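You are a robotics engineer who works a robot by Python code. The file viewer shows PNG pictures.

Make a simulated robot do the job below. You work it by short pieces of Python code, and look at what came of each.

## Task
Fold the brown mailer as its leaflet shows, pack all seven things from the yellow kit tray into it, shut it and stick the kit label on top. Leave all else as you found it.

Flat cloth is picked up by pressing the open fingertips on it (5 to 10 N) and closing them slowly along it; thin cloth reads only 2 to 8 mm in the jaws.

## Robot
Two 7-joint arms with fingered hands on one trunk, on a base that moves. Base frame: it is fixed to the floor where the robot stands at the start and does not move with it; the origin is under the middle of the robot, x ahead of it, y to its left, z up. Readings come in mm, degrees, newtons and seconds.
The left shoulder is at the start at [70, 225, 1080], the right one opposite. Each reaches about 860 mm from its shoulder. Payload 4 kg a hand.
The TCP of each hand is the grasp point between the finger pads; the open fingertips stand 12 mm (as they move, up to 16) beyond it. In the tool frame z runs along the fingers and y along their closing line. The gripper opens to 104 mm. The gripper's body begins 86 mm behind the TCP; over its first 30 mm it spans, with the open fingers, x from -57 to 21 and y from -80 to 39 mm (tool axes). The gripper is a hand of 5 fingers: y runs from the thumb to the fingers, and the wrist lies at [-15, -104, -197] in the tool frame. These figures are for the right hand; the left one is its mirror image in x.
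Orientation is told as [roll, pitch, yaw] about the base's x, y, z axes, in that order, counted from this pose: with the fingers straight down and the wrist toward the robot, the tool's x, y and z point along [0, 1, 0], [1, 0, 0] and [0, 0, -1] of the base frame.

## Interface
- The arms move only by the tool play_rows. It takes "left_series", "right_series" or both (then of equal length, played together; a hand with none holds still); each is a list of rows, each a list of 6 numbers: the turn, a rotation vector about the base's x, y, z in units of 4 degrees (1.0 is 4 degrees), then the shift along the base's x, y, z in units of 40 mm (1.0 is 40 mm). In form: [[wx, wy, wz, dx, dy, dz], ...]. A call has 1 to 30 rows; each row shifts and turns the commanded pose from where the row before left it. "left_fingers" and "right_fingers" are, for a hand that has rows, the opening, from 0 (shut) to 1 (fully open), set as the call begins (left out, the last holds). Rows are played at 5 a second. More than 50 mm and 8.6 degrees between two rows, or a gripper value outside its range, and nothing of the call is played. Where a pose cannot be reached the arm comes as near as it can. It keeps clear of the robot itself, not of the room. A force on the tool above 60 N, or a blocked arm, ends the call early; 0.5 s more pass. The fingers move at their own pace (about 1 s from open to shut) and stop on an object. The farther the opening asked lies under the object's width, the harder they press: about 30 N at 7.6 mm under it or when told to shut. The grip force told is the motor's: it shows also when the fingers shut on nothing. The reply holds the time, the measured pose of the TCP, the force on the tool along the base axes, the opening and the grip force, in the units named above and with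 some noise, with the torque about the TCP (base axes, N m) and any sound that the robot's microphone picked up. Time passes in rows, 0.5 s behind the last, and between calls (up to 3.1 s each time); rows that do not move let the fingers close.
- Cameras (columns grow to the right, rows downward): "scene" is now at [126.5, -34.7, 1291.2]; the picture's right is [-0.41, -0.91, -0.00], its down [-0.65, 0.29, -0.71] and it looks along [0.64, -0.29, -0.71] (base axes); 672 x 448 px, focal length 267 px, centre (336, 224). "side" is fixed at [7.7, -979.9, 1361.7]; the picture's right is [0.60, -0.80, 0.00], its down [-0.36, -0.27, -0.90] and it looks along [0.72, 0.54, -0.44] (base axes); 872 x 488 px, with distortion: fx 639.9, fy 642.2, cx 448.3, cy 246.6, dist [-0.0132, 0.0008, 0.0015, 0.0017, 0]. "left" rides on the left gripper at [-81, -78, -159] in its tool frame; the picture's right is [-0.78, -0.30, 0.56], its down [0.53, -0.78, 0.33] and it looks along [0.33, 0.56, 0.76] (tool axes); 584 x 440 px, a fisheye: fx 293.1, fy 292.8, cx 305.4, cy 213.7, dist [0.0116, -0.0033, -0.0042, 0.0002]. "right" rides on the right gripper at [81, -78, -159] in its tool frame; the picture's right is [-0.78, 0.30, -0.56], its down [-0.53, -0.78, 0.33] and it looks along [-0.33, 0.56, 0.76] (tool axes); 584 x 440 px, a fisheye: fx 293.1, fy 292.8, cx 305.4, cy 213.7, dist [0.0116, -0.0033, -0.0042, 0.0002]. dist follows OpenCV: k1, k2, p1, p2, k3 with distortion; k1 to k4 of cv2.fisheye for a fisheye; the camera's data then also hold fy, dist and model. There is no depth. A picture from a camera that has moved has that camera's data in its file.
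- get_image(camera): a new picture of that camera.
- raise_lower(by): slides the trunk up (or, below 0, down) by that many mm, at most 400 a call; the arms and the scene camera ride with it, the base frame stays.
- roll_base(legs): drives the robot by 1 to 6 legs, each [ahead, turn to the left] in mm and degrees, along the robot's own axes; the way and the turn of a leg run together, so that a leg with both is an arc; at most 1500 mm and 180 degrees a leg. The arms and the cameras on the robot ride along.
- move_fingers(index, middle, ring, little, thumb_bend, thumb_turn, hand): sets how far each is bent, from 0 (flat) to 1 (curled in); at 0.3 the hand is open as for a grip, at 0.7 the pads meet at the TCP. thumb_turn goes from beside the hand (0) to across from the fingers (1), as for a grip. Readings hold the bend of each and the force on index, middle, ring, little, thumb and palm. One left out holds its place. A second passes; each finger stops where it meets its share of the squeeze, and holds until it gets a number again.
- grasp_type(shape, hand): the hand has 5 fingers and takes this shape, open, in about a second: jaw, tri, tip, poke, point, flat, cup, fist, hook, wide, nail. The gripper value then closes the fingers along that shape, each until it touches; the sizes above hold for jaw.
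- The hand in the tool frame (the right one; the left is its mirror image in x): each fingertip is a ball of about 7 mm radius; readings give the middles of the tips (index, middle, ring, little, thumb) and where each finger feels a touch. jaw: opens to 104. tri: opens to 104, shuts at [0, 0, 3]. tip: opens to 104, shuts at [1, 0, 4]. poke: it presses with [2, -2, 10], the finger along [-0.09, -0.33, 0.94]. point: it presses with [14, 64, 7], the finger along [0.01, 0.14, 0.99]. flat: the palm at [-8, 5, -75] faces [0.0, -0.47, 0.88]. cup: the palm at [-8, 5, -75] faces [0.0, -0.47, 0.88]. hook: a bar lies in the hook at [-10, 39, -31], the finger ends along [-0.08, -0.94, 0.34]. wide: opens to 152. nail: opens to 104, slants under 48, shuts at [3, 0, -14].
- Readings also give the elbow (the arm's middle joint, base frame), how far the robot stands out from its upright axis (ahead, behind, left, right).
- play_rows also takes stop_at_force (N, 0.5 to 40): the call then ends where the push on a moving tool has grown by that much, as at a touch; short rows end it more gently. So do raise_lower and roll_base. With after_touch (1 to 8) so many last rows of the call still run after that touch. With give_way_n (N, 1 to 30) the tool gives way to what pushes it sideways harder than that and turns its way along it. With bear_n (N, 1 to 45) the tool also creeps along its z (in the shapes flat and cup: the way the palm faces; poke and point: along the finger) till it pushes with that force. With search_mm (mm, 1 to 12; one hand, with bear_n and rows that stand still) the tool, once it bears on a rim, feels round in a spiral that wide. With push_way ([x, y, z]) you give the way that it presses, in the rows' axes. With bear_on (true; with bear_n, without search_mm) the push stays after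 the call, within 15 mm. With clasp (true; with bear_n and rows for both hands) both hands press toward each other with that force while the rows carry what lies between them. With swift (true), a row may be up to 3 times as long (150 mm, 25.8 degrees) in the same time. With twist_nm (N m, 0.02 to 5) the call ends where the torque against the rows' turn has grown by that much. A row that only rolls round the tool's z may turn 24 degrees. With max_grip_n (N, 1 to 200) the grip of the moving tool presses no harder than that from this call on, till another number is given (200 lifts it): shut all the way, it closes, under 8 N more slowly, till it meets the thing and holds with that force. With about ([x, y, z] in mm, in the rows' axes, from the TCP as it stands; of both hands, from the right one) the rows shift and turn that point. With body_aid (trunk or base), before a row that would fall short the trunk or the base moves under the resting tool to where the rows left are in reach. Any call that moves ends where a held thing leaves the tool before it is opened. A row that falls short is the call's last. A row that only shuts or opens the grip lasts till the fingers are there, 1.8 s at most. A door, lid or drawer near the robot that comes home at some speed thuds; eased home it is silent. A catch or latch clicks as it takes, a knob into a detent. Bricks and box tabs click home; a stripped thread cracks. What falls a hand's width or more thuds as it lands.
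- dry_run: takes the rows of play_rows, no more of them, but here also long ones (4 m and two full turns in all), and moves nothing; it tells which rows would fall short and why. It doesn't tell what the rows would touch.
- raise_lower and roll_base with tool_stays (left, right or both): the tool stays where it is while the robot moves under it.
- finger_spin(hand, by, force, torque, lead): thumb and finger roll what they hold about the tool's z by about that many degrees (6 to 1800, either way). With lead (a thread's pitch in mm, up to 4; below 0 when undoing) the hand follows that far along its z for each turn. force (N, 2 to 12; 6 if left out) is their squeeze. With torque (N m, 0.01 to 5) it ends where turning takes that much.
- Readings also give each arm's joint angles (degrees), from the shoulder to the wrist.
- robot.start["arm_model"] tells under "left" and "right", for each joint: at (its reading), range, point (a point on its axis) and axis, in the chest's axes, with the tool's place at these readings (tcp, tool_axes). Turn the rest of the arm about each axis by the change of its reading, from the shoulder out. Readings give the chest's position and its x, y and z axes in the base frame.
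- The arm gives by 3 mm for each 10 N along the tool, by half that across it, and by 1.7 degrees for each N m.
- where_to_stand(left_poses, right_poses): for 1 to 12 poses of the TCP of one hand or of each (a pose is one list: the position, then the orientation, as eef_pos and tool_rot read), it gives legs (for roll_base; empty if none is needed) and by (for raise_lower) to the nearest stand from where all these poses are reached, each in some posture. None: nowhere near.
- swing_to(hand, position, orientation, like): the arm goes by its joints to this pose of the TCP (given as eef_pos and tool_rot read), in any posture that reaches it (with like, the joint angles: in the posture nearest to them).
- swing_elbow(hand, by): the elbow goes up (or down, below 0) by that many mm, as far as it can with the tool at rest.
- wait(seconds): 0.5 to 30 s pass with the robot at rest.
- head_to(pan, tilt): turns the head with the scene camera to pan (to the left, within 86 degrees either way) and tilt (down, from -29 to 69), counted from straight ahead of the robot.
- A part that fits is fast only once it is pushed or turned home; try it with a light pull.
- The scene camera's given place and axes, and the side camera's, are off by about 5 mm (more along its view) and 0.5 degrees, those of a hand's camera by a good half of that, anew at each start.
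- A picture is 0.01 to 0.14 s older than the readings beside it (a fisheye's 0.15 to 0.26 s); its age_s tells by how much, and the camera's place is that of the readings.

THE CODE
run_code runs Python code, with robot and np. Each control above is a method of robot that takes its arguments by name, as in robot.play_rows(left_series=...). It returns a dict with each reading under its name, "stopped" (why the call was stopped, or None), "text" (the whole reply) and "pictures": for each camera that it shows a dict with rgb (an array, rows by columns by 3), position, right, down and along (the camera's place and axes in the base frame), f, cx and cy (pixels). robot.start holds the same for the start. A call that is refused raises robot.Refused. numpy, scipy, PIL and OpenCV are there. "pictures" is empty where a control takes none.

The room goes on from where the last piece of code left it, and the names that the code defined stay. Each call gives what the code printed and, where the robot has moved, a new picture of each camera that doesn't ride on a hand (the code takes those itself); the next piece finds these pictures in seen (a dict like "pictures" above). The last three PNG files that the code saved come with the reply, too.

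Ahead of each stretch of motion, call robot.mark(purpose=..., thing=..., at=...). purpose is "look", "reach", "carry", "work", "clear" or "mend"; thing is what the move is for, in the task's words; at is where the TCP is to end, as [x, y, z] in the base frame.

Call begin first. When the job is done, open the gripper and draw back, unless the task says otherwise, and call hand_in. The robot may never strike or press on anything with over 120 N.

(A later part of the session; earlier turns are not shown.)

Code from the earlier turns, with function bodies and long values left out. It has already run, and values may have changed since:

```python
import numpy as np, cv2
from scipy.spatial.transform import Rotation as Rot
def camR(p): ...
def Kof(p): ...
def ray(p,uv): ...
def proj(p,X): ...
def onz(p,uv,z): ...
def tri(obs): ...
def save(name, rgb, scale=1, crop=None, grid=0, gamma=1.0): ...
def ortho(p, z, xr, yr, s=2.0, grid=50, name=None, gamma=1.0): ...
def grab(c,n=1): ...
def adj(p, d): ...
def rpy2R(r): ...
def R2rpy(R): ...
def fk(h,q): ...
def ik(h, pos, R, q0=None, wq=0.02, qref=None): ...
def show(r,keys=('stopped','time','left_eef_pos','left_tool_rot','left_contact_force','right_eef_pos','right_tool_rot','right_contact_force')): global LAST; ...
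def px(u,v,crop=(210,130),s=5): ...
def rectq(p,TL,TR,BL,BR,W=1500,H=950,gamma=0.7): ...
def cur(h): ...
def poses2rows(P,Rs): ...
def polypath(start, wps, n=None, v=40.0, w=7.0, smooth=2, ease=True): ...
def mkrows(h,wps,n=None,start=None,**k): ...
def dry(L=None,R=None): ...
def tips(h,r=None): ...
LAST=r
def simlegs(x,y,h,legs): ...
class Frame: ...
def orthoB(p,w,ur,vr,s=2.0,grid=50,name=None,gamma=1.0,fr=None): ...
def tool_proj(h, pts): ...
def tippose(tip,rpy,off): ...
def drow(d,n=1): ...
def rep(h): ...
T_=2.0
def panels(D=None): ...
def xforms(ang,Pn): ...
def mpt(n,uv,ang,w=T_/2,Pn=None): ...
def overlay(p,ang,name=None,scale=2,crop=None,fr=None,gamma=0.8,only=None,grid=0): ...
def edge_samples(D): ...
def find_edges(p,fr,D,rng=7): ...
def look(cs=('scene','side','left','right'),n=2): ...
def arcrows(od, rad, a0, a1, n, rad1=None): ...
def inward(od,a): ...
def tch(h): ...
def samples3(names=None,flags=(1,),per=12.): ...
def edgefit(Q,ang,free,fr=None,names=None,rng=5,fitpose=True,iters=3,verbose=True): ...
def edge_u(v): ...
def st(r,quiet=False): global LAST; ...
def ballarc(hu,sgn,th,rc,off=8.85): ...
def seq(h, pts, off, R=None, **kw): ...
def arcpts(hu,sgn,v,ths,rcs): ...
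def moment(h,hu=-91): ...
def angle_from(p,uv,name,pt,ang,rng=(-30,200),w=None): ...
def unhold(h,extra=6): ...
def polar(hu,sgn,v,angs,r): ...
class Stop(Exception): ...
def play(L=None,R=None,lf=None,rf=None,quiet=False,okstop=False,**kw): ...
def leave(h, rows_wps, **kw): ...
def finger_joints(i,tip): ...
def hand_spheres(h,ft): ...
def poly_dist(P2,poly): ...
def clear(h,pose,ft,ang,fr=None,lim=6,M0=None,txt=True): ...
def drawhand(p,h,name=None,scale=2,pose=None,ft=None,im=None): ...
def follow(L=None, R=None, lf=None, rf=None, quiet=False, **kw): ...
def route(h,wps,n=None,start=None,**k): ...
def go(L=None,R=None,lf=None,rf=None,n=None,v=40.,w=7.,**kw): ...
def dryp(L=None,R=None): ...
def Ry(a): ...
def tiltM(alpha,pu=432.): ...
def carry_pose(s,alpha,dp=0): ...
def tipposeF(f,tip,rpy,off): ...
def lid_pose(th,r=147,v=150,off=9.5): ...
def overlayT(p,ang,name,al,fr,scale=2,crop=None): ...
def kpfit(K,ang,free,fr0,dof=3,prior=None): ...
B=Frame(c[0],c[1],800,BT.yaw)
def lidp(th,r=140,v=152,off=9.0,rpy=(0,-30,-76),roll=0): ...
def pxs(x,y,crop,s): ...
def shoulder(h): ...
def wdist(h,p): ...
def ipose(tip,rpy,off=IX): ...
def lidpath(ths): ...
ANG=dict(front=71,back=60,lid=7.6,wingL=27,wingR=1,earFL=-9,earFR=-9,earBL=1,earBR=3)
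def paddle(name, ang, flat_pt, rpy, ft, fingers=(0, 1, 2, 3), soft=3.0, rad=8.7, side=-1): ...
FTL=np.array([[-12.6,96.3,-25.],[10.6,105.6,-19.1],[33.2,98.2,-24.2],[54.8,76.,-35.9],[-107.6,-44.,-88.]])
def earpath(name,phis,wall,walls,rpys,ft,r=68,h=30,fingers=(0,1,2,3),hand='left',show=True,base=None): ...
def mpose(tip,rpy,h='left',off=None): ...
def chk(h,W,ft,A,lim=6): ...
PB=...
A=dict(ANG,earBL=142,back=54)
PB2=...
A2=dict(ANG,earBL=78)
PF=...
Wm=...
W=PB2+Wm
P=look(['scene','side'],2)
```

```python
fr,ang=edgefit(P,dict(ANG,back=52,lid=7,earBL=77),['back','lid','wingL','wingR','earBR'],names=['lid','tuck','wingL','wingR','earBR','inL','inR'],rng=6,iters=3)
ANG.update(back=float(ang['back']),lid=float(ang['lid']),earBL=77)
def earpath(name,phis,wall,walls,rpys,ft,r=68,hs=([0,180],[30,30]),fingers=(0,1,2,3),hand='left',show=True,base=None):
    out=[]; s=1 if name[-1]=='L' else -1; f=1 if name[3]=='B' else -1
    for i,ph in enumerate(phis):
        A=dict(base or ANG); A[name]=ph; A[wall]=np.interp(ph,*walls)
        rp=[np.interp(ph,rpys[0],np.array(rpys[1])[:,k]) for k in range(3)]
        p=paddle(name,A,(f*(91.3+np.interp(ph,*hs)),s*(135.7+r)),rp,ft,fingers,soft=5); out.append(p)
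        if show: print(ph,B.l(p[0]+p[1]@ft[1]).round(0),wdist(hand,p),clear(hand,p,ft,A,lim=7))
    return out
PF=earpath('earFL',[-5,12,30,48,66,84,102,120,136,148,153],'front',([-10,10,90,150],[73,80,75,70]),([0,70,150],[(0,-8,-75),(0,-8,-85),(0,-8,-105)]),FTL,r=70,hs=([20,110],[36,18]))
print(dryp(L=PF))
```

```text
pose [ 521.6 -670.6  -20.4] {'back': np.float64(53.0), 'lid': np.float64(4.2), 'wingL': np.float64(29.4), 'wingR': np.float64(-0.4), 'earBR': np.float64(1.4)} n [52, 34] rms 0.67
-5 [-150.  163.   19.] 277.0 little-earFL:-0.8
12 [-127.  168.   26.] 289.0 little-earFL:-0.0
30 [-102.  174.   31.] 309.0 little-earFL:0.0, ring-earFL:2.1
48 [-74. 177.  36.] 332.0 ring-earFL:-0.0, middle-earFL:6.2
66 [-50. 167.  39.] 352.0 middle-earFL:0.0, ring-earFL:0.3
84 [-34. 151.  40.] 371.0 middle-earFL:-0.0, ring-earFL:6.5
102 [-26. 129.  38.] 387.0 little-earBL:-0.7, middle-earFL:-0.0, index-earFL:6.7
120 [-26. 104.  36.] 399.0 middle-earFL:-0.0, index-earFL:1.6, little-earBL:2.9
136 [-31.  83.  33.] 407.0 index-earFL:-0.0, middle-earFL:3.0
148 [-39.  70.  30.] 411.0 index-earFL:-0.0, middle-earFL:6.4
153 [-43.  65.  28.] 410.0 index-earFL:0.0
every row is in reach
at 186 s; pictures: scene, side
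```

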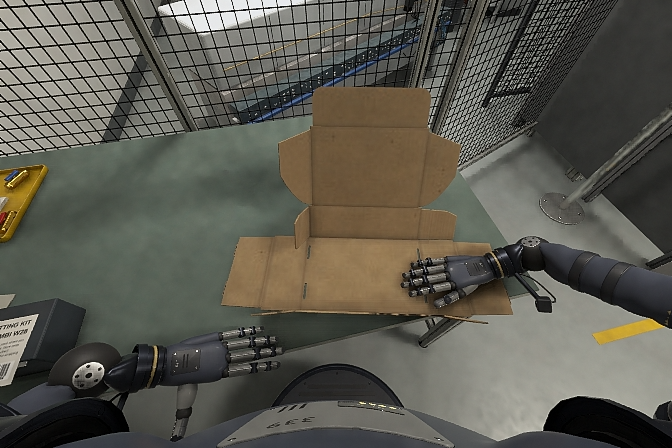

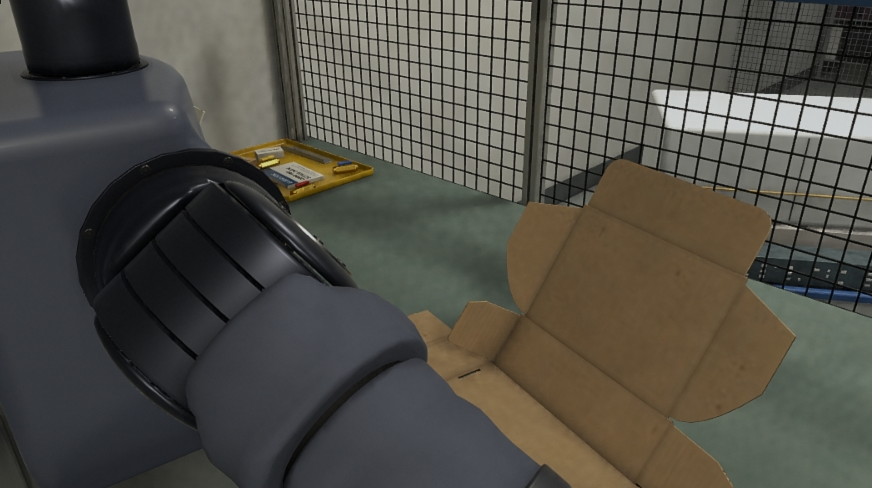

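```python
def Bvec(d): return B.w(d)-B.w([0,0,0])
def earpinch(name,ang,r,h,gam,hand='left',back=0,inside=True):
    s=1 if name[-1]=='L' else -1; f=1 if name[3]=='B' else -1
    M=xforms(ang,panels())[name]; eh=M[:3,0]*f; er=M[:3,1]*s; n=M[:3,2]
    g=np.radians(gam); z=-(np.cos(g)*eh+np.sin(g)*er); y=n if inside else -n; x=np.cross(y,z)
    R=np.stack([Bvec(x),Bvec(y),Bvec(z)],1)
    pt=M[:3,:3]@np.r_[f*(91.3+h),s*(135.7+r),T_/2]+M[:3,3]
    return (B.w(pt)-R@np.array([0,0,3.+back]),R)
def jawft(op,h='right'):
    a=np.array([[6,59,3],[-11,59,4],[-28,60,0],[-43,57,-19],[0,-60,2.]]); b=np.array([[6,7,4],[-11,7,4],[-27,8,0],[-42,10,-12],[0,-8,3.]])
    f=b+(a-b)*op
    if h=='left': f[:,0]*=-1
    return f
def Brpy(R): 
    RB=np.stack([B.l(B.w([0,0,0])+R[:,k]) for k in range(3)],1); return np.round(R2rpy(RB),1)
PF=earpath('earFL',[-5,12,30,48,66,84,102,120,136,148,153,135,112,92],'front',([-10,10,90,150],[73,80,75,70]),([0,105,150],[(0,-8,-75),(0,-8,-76),(0,-8,-100)]),FTL,r=70,hs=([20,110],[36,18]),show=False)
A3=dict(ANG,earFL=75,front=71)
g_hi=earpinch('earBL',A3,62,17,22,back=105); g0=earpinch('earBL',A3,62,17,22)
Wm=route('left',[mpose([-22,150,115],(0,-4,-80)),g_hi],start=PF[-1],v=45)
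chk('left',Wm,FTL,A3,8); print('jaw open at g_hi:',clear('left',g_hi,jawft(1,'left'),A3,lim=20), Brpy(g_hi[1]),B.l(g_hi[0]))
Wd=route('left',[g0],start=g_hi)
for p in Wd: print(B.l(p[0]).round(0),wdist('left',p),clear('left',p,jawft(.4,'left'),A3,lim=12))
Wp=[]
for t in np.linspace(0.15,1,7):
    A=dict(A3,back=53+t*(89-53),earBL=77+t*(122-77),lid=4+6*t); p=earpinch('earBL',A,62,17,22-10*t); Wp.append(p)
    print(round(A['back']),B.l(p[0]).round(0),Brpy(p[1]),wdist('left',p),clear('left',p,jawft(.03,'left'),A,lim=12))
print(dryp(L=PF+Wm)); print(dryp(L=[PF[5],PF[-1]]+Wm+Wd+Wp))
```

```text
[-22. 144.  58.] 328.0 index-earFL:-8.7, middle-earFL:-8.2
[-22. 148.  97.] 313.0 index-earFL:1.5, middle-earFL:6.4
[ -9. 137. 124.] 329.0 
[ 16. 112. 141.] 374.0 
[ 41.  89. 158.] 422.0 
[ 66.  66. 176.] 473.0 
[ 78.  55. 185.] 500.0 
jaw open at g_hi:  [ -14.2   -7.8 -100.5] [ 81.94320714 158.74792537 154.62159411]
[ 77. 157. 138.] 497.0 
[ 68. 154. 104.] 495.0 
[ 59. 151.  71.] 495.0 
[ 54. 150.  54.] 495.0 palm-wingL:11.6
58 [ 48. 143.  51.] [-10.9  -3.3 -95.3] 466.0 middle-earBL:-0.1, index-earBL:-0.1, thumb-earBL:0.2, ring-earBL:0.9, little-earBL:2.7
64 [ 44. 136.  47.] [ -7.4   0.1 -89.9] 440.0 middle-earBL:-0.1, index-earBL:-0.1, thumb-earBL:0.2, ring-earBL:0.9, little-earBL:2.7
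69 [ 40. 129.  42.] [ -3.6   2.4 -83.9] 416.0 middle-earBL:-0.1, index-earBL:-0.1, thumb-earBL:0.2, ring-earBL:0.9, little-earBL:2.7
74 [ 38. 122.  37.] [  0.3   3.6 -77.6] 394.0 middle-earBL:-0.1, index-earBL:-0.1, thumb-earBL:0.2, ring-earBL:0.9, little-earBL:2.7
79 [ 37. 115.  32.] [  4.2   3.7 -71.1] 377.0 middle-earBL:-0.1, index-earBL:-0.1, thumb-earBL:0.2, ring-earBL:0.9, little-earBL:2.7, little-back:9.5
84 [ 37. 109.  27.] [  7.9   2.6 -64.5] 363.0 middle-earBL:-0.1, index-earBL:-0.1, thumb-earBL:0.2, ring-earBL:0.9, little-earBL:2.7, little-back:5.3, little-lid:7.7, palm-lid:8.2, index-base:12.0
89 [ 39. 103.  22.] [ 11.2   0.5 -58. ] 353.0 middle-earBL:-0.1, index-earBL:-0.1, little-back:0.0, thumb-earBL:0.2, ring-earBL:0.9, palm-lid:2.1, little-lid:2.5, little-earBL:2.7, ring-back:6.4, index-base:7.0, thumb-base:8.6, index-table:9.4, middle-base:10.3, thumb-table:11.0
every row is in reach
every row is in reach
at 186 s; pictures: scene, side
```

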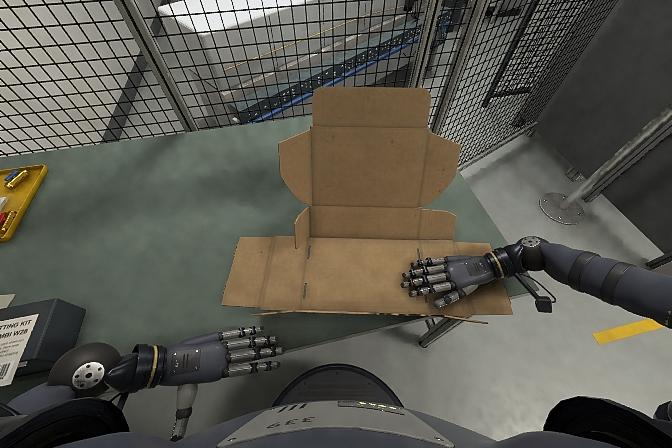

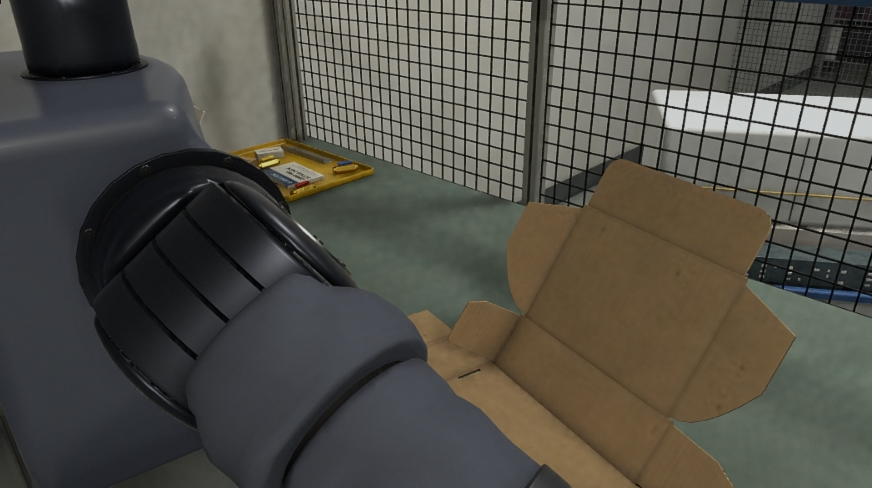

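```python
PF=earpath('earFL',[-5,12,30,48,66,84,102,120,136,148,153,135,110,84],'front',([-10,10,90,150],[73,80,75,70]),([0,105,150],[(0,-8,-75),(0,-8,-76),(0,-8,-100)]),FTL,r=70,hs=([20,110],[36,18]),show=False)
g_hi=earpinch('earBL',A3,68,17,24,back=98)
Wm=route('left',[mpose([-38,168,80],(0,-6,-78)),mpose([-15,145,125],(-3,-5,-83)),g_hi],start=PF[-1],v=46,ease=False)
chk('left',Wm,FTL,A3,8)
print(dryp(L=PF+Wm))
robot.mark(purpose='work',thing='front left ear of the brown mailer',at=PF[10][0].round(0).tolist())
follow(L=PF)
robot.mark(purpose='reach',thing='back left ear (to hold the box by it)',at=g0[0].round(0).tolist())
follow(L=Wm)
st(robot.grasp_type(shape='jaw',hand='left'))
P=look(['scene','side','left'],2)
overlay(P['scene'],A3,'b.png',4,(160,130,480,380),grid=20)
overlay(P['side'],A3,'a.png',3,(350,150,750,450))
overlay(P['left'],A3,'c.png',2)
```

```text
[-37. 166.  76.] 315.0 middle-earFL:1.2
[-23. 153. 109.] 322.0 
[ -3. 132. 133.] 349.0 
[ 20. 106. 149.] 391.0 
[ 44.  81. 166.] 436.0 
[ 68.  57. 183.] 483.0 
every row is in reach
Traceback (most recent call last):
  File "code92", line 7, in <module>
    follow(L=PF)
    ~~~~~~^^^^^^
  File "code45", line 26, in follow
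    r=robot.play_rows(**a); st(r,True)
Refused: row 13 steps farther than a row can; nothing moved
at 186 s; pictures: scene, side
```

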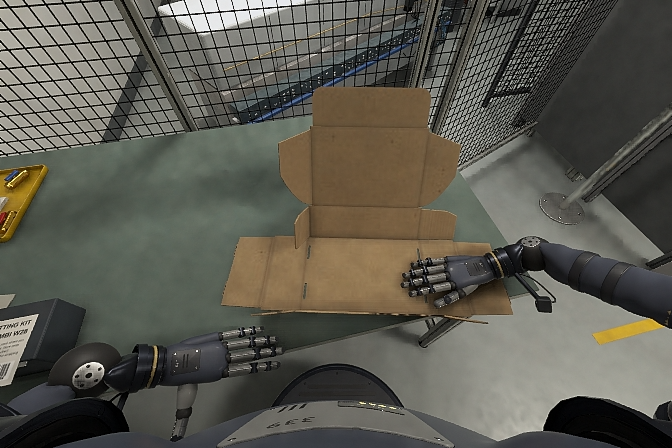

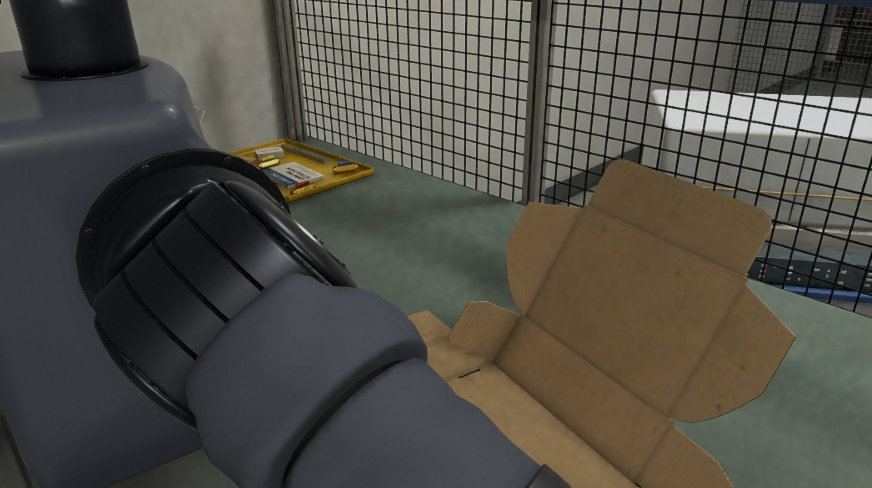

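```python
def interp_pose(a,b,t):
    d=Rot.from_matrix(b[1]@a[1].T).as_rotvec(); return (a[0]+(b[0]-a[0])*t,Rot.from_rotvec(d*t).as_matrix()@a[1])
def dens(h,W,v=48.,w=8.3,start=None):
    out=[]; a=start or cur(h)
    for b in W:
        n=int(np.ceil(max(np.linalg.norm(b[0]-a[0])/v,np.degrees(Rot.from_matrix(b[1]@a[1].T).magnitude())/w,1e-3)))
        out+=[interp_pose(a,b,(i+1)/n) for i in range(n)]; a=b
    return out
robot.mark(purpose='work',thing='front left ear of the brown mailer',at=PF[10][0].round(0).tolist())
follow(L=dens('left',PF))
robot.mark(purpose='reach',thing='back left ear (to hold the box by it)',at=g0[0].round(0).tolist())
follow(L=dens('left',Wm))
st(robot.grasp_type(shape='jaw',hand='left'))
P=look(['scene','side','left'],2)
overlay(P['scene'],A3,'b.png',4,(160,130,480,380),grid=20)
overlay(P['side'],A3,'a.png',3,(350,150,750,450))
overlay(P['left'],A3,'c.png',2)
```

```text
t 189.5
   L [-61.4, 245.2, 8.1] [0.1, -7.9, -75.8] F [0.5, 0.6, 0.1] open 168.1 ff [0.0, 0.2, 0.0, 0.0, 0.0, 0.1]
   R [-28.1, -175.9, -58.1] [1.2, -26.2, 99.2] F [-0.7, -2.2, 30.4] open 96.3 ff [2.5, 12.0, 11.9, 1.8, 2.3, 0.0]
t 191.3
   L [72.5, 158.0, 151.0] [-12.5, -7.7, -100.9] F [-0.1, -0.0, -0.1] open 168.0 ff [0.0, 0.1, 0.1, 0.1, 0.2, 0.0]
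   R [-27.7, -175.6, -57.8] [1.2, -26.4, 99.5] F [0.8, -2.4, 30.9] open 0.0 ff [4.3, 12.3, 11.5, 1.6, 0.3, 0.0]
t 192.2
   L [71.9, 158.1, 150.8] [-12.5, -7.6, -100.8] F [0.4, -0.4, -0.3] open 104.1 ff [0.1, 0.0, 0.0, 0.0, 0.0, 0.0]
   R [-27.8, -175.8, -57.8] [1.3, -26.3, 99.4] F [0.4, -0.5, 30.1] open 96.3 ff [3.0, 12.5, 11.4, 2.2, 1.1, 0.0]
at 192 s; pictures: scene, side, b.png, a.png, c.png
```

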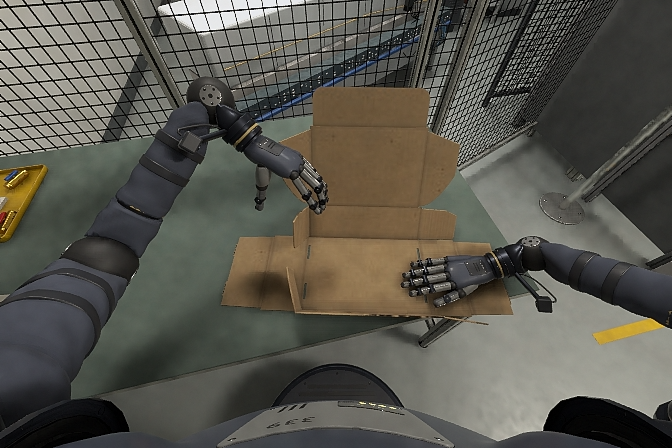

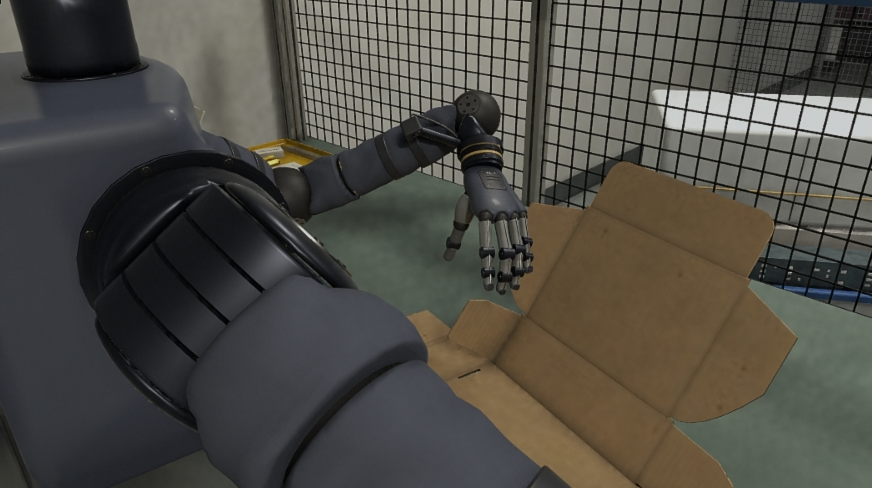

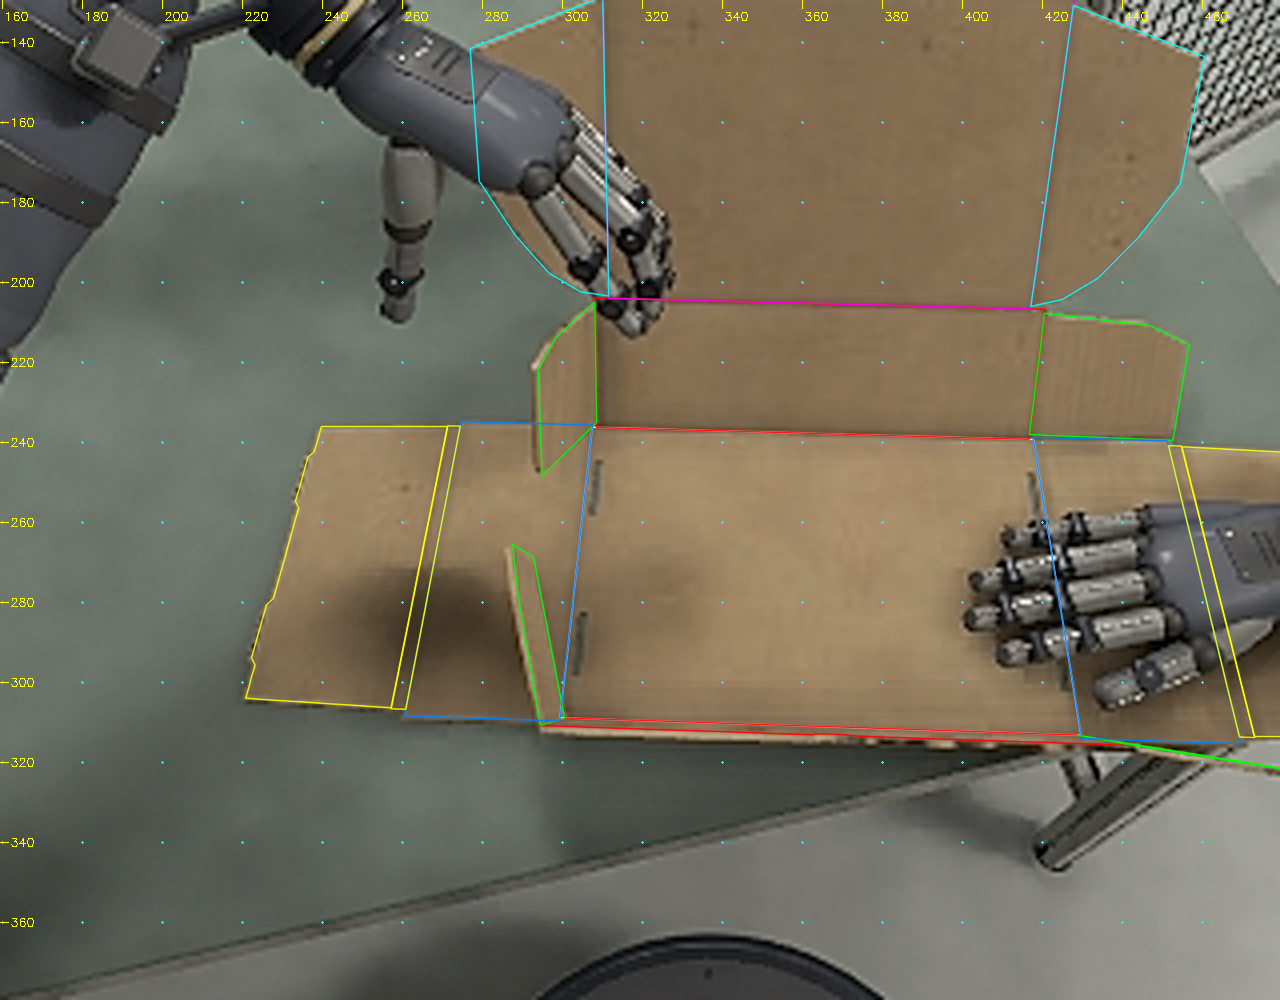

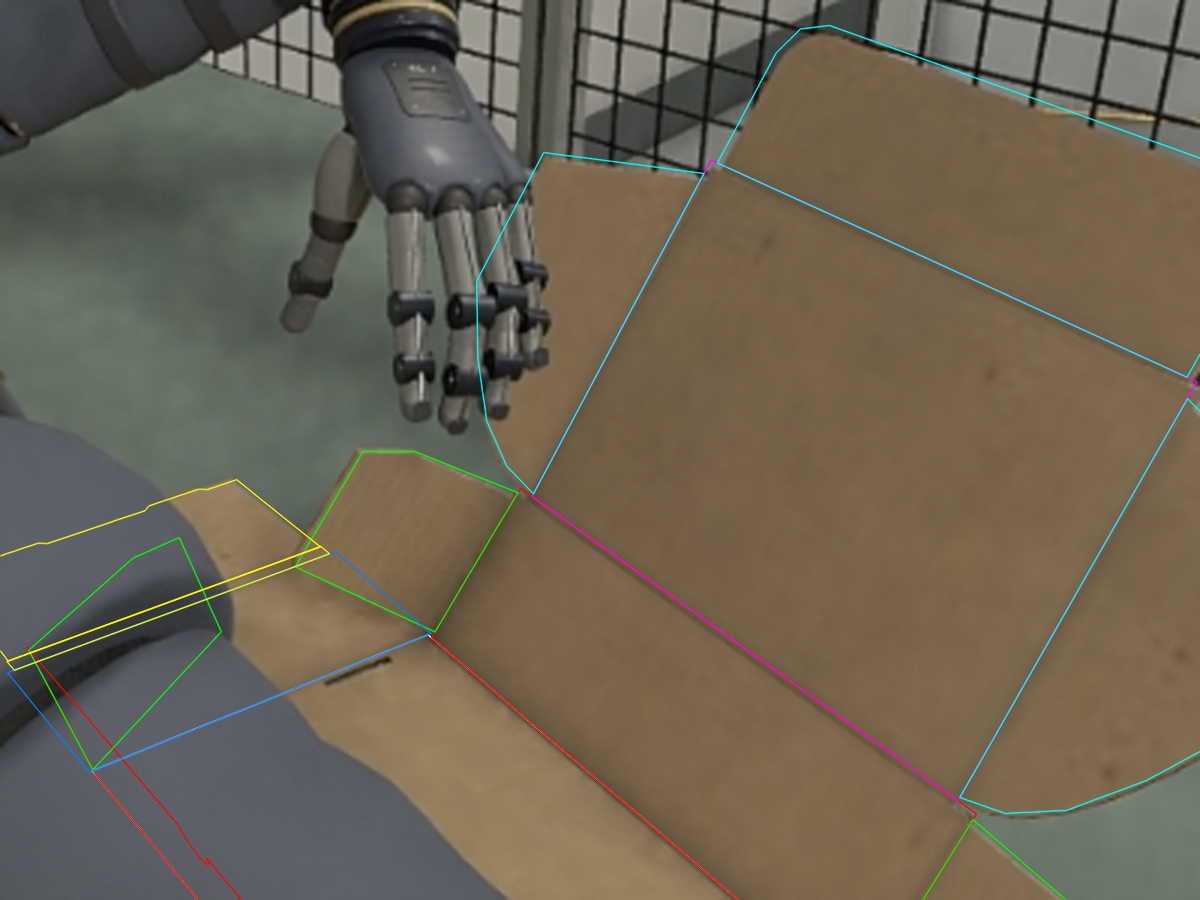

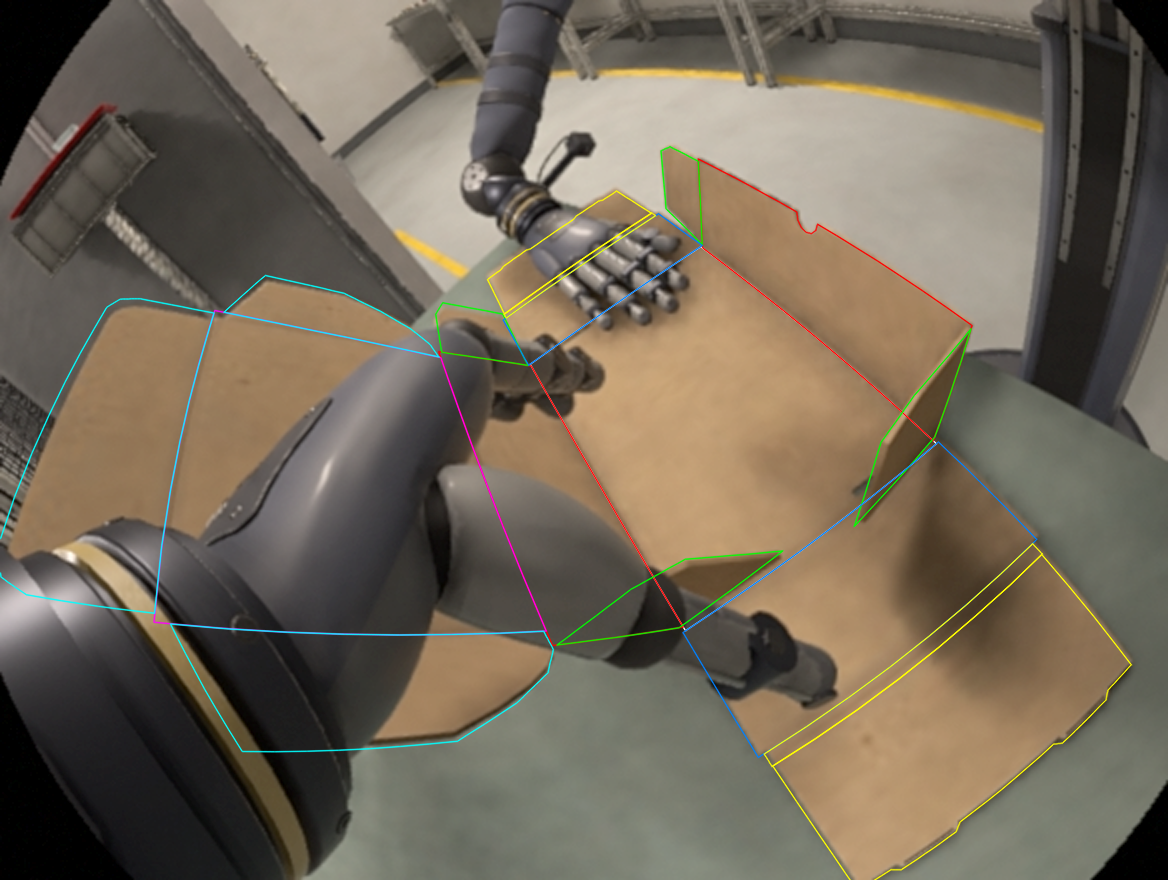

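```python
ANG.update(front=70,earFL=74,back=52.3,earBL=76,lid=4)
g0=earpinch('earBL',ANG,67,17,24)
Wd=route('left',[g0],v=36)
Wp=[]
for t in np.linspace(0.14,1,7):
    A=dict(ANG,back=52.3+t*(89-52.3),earBL=76+t*(117-76),lid=4+5*t); p=earpinch('earBL',A,67,17,24-7*t); Wp.append(p)
print(clear('left',Wp[-1],jawft(.03,'left'),A,lim=12),B.l(Wp[-1][0]).round(0))
print(dryp(L=Wd+Wp))
robot.mark(purpose='reach',thing='back left ear (to hold the box by it)',at=g0[0].round(0).tolist())
follow(L=Wd,lf=0.35)
r=robot.play_rows(left_series=[[0.]*6]*2,left_fingers=0.0,max_grip_n=26); st(r)
print(LAST['left_touch'])
```

```text
middle-earBL:-0.1, index-earBL:-0.1, thumb-earBL:0.2, ring-earBL:0.9, little-earBL:2.7, index-base:6.7, thumb-base:8.7, index-table:9.1, little-back:11.1, thumb-table:11.1, middle-base:11.4 [ 31. 105.  22.]
every row is in reach
t 193.5
   L [51.5, 156.4, 57.0] [-12.8, -8.2, -100.6] F [0.1, 0.3, 0.4] open 42.5 ff [0.0, 0.0, 0.1, 0.0, 0.0, 0.0]
   R [-28.0, -175.8, -57.7] [1.3, -26.5, 99.3] F [0.2, -0.2, 31.1] open 0.1 ff [4.5, 12.7, 11.0, 1.7, 0.5, 0.0]
t 195.6
   L [51.1, 155.0, 58.4] [-12.8, -8.4, -101.0] F [-0.1, -2.2, 0.9] open 0.0 ff [12.6, 4.7, 4.3, 2.4, 21.5, 0.0]
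   R [-28.0, -175.7, -57.7] [1.3, -26.4, 99.3] F [-0.3, -0.1, 30.8] open 95.9 ff [4.5, 12.4, 11.6, 1.6, 1.0, 0.0]
[[-5.9, -2.5, 3.3], [12.5, -0.2, 3.4], [27.3, 0.7, 0.9], [43.6, 1.6, -12.1], [-0.1, -4.7, 2.0]]
at 196 s; pictures: scene, side
```

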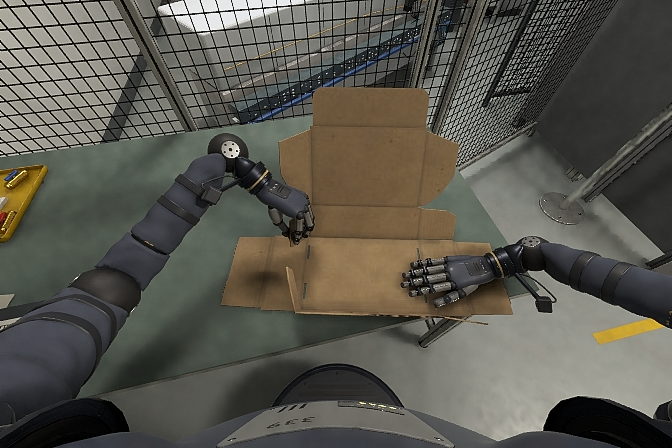

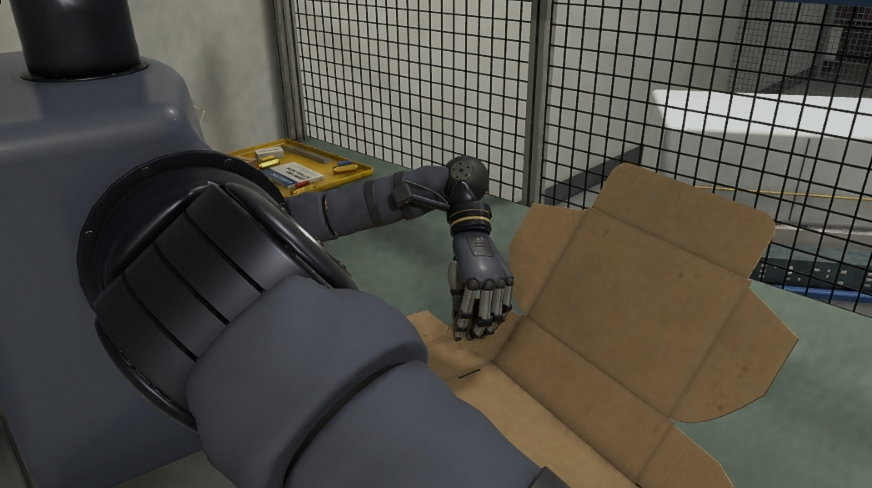

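```python
robot.mark(purpose='work',thing='back wall of the brown mailer (upright, held by its ear)',at=Wp[-1][0].round(0).tolist())
follow(L=dens('left',Wp))
print(B.l(tips('left')).round(1),LAST['left_torque'])
r=robot.play_rows(left_series=[[0.]*6]*5,bear_n=22,push_way=[0,0,-1],bear_on=True); st(r)
print(B.l(tips('left')).round(1),LAST['left_touch'])
P=look(['scene','side','left'],2)
A=dict(ANG,back=91,lid=8,earBL=117)
overlay(P['scene'],A,'b.png',3,(160,40,540,380))
overlay(P['side'],A,'a.png',2,(300,50,872,488))
overlay(P['left'],A,'c.png',2)
```

```text
t 197.5
   L [30.5, 101.9, 24.3] [16.2, -0.1, -63.3] F [-2.4, -3.9, 3.0] open 0.0 ff [13.7, 4.9, 3.2, 1.3, 21.7, 0.0]
   R [-28.1, -175.8, -58.0] [1.4, -26.4, 99.3] F [2.0, -0.3, 30.0] open 0.0 ff [4.5, 11.8, 11.5, 1.4, 0.9, 0.0]
[[ 27.3  98.5  18.2]
 [ 41.2 102.5  24.6]
 [ 56.1 110.1  32.8]
 [ 64.9 114.   47.3]
 [ 26.2 110.4  22. ]] [0.08, -0.16, -0.07]
t 199.0
   L [29.3, 99.7, 18.9] [16.8, -0.6, -63.2] F [-6.1, -1.6, 21.7] open 0.0 ff [15.8, 6.7, 2.6, 1.7, 27.8, 0.0]
   R [-28.6, -175.7, -57.6] [1.4, -26.2, 98.9] F [2.3, 0.4, 30.1] open 96.0 ff [3.6, 12.5, 11.6, 1.8, 0.6, 0.1]
[[ 26.5  97.   13.9]
 [ 40.4 102.   19.4]
 [ 53.1 108.3  27.2]
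 [ 64.2 114.6  42.7]
 [ 25.8 107.6  16.9]] [[-5.3, -2.9, 3.6], [10.7, -2.3, 1.7], [27.2, -2.4, -0.8], [43.2, -2.2, -12.0], [-0.2, -5.1, 2.1]]
at 199 s; pictures: scene, side, b.png, a.png, c.png
```

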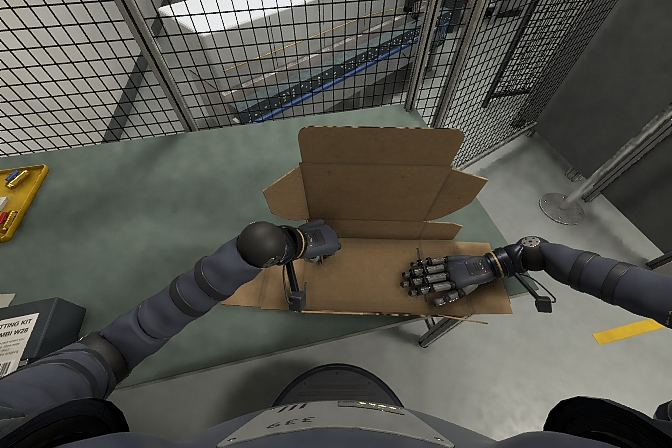

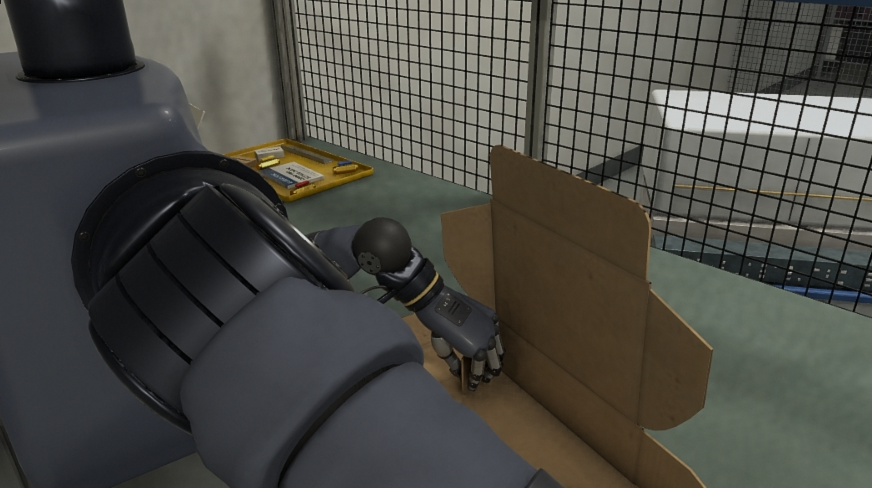

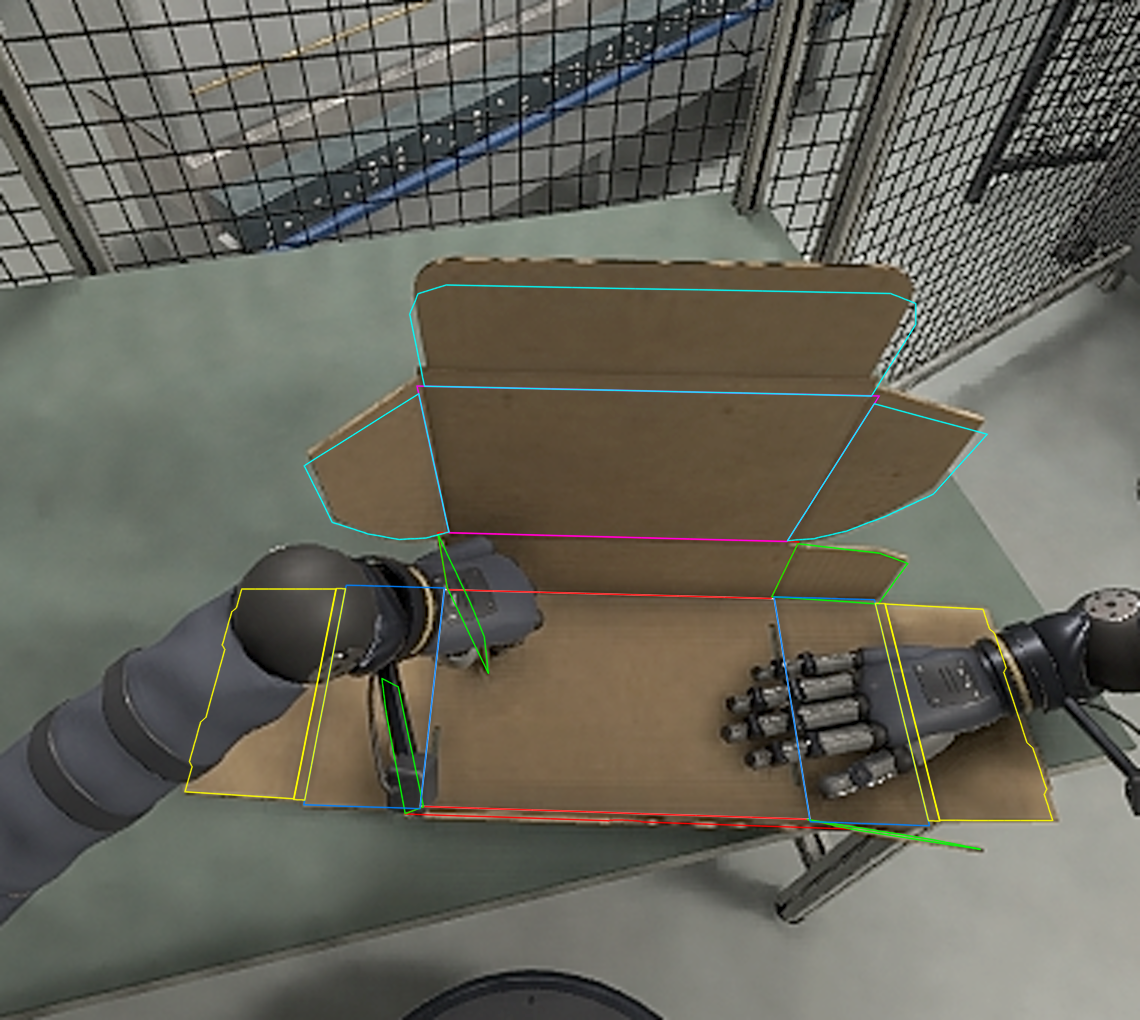

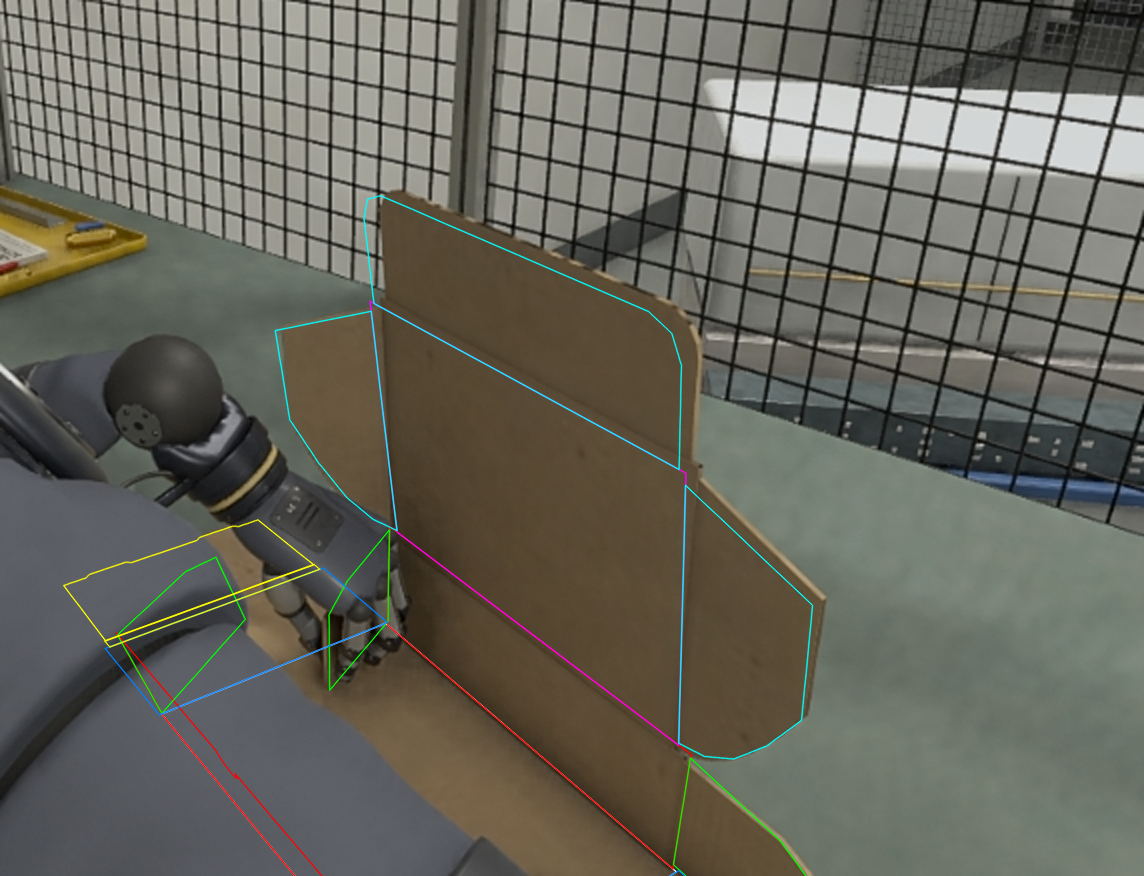

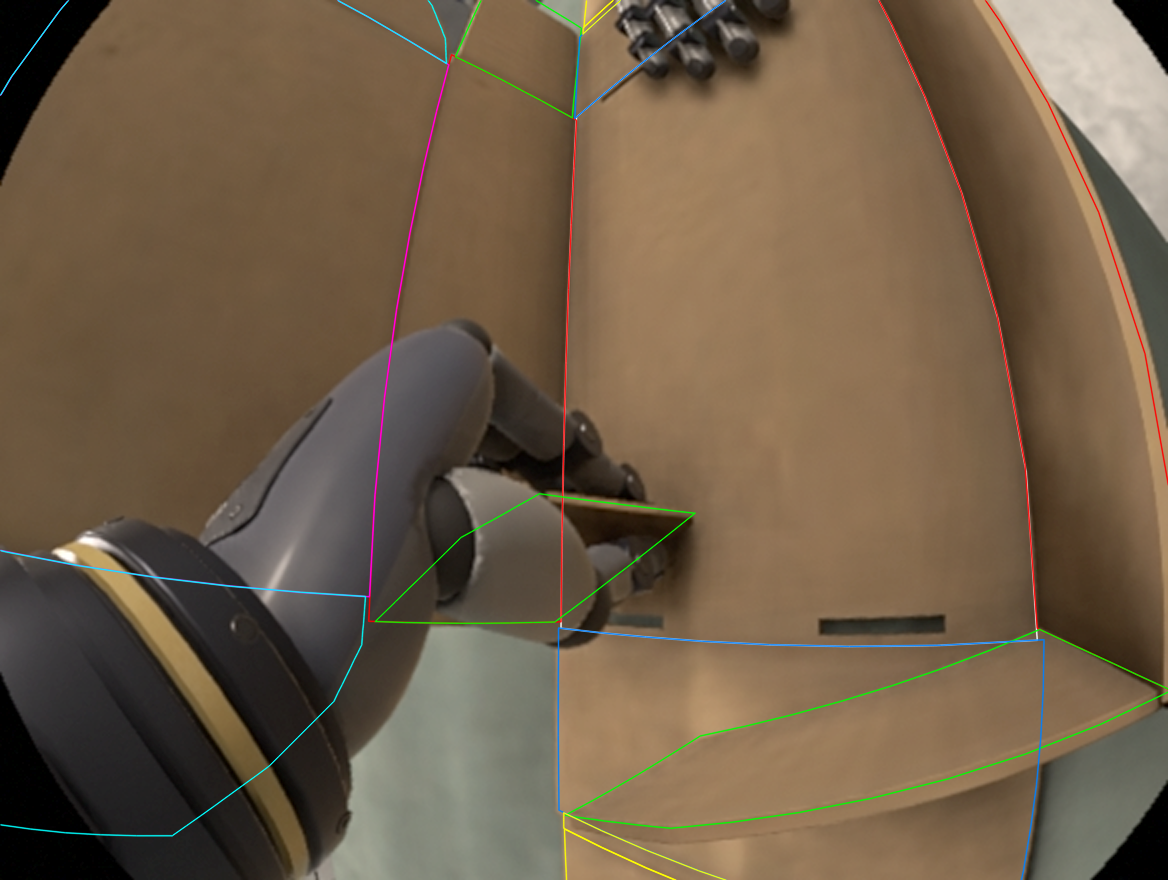

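```python
fr,ang=edgefit(P,dict(ANG,back=90,lid=6,earBL=117),['back','lid','wingL','wingR','earBR'],names=['lid','tuck','wingL','wingR','earBR','inL','inR'],rng=5,iters=3)
ANG.update(back=90.5,lid=5.5,earBL=117,earBR=2,wingR=0,earFR=-8)
FTR=FTL*[-1,1,1]; FTRt=FTR.copy(); FTRt[4]=[40.6,58,-47]
print([ (v,round(edge_u(v))) for v in (-138,-222,-280,-309,-350,-380)])
LIDP=[]
for a in [9,0,-12,-24,-33,-36]:
    A=dict(ANG,lid=a); p=paddle('lid',A,(175.5+150,-80),(0,-20,52),FTRt,side=1); LIDP.append(p)
    print(a,B.l(p[0]+p[1]@FTR[1]).round(0),wdist('right',p),clear('right',p,FTRt,A,lim=12))
s0=cur('right')
up=mpose([-25,-95,45],(2,-21,95),'right')
W0=route('right',[up,mpose([15,-100,160],(0,-20,72),'right'),mpose([55,-88,228],(0,-20,54),'right')],v=46)
chk('right',W0,FTRt,ANG,8)
print(dryp(R=dens('right',W0+LIDP)))
```

```text
pose [ 522.8 -670.7  -20.3] {'back': np.float64(91.2), 'lid': np.float64(3.4), 'wingL': np.float64(31.1), 'wingR': np.float64(1.1), 'earBR': np.float64(-0.1)} n [53, 31, 6] rms 0.81
[(-138, -96), (-222, -74), (-280, -59), (-309, -52), (-350, -41), (-380, -34)]
9 [ 43. -37. 227.] 222.0 little-lid:0.0, ring-lid:2.3
0 [ 66. -38. 231.] 242.0 little-lid:0.0, ring-lid:1.7
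-12 [ 98. -40. 230.] 273.0 little-lid:0.0, ring-lid:1.0
-24 [129. -43. 222.] 304.0 little-lid:0.0, ring-lid:0.2, middle-lid:10.7
-33 [151. -45. 213.] 327.0 ring-lid:0.0, little-lid:0.4, middle-lid:9.3
-36 [157. -45. 209.] 335.0 ring-lid:0.0, little-lid:0.6, middle-lid:8.8
[-29. -91.  22.] 470.0 
[-22. -95.  54.] 436.0 
[-11. -95.  83.] 407.0 
[ -1. -96. 113.] 377.0 
[  9. -98. 143.] 349.0 
[ 21. -98. 170.] 322.0 
[ 35. -93. 193.] 297.0 
[ 49. -90. 216.] 272.0 little-wingR:0.0, ring-lid:5.0
[ 55. -88. 228.] 261.0 little-wingR:-4.8, ring-lid:-1.6, little-lid:6.0
right hand would fall short: row 11 (row 11: joint 4 at its end (1 is at the shoulder); short by 16.0 mm and 1.0 degrees; another posture of the arm reaches the last pose; with body_aid the robot looks for a place from which the rows are in reach)
at 199 s; pictures: scene, side
```

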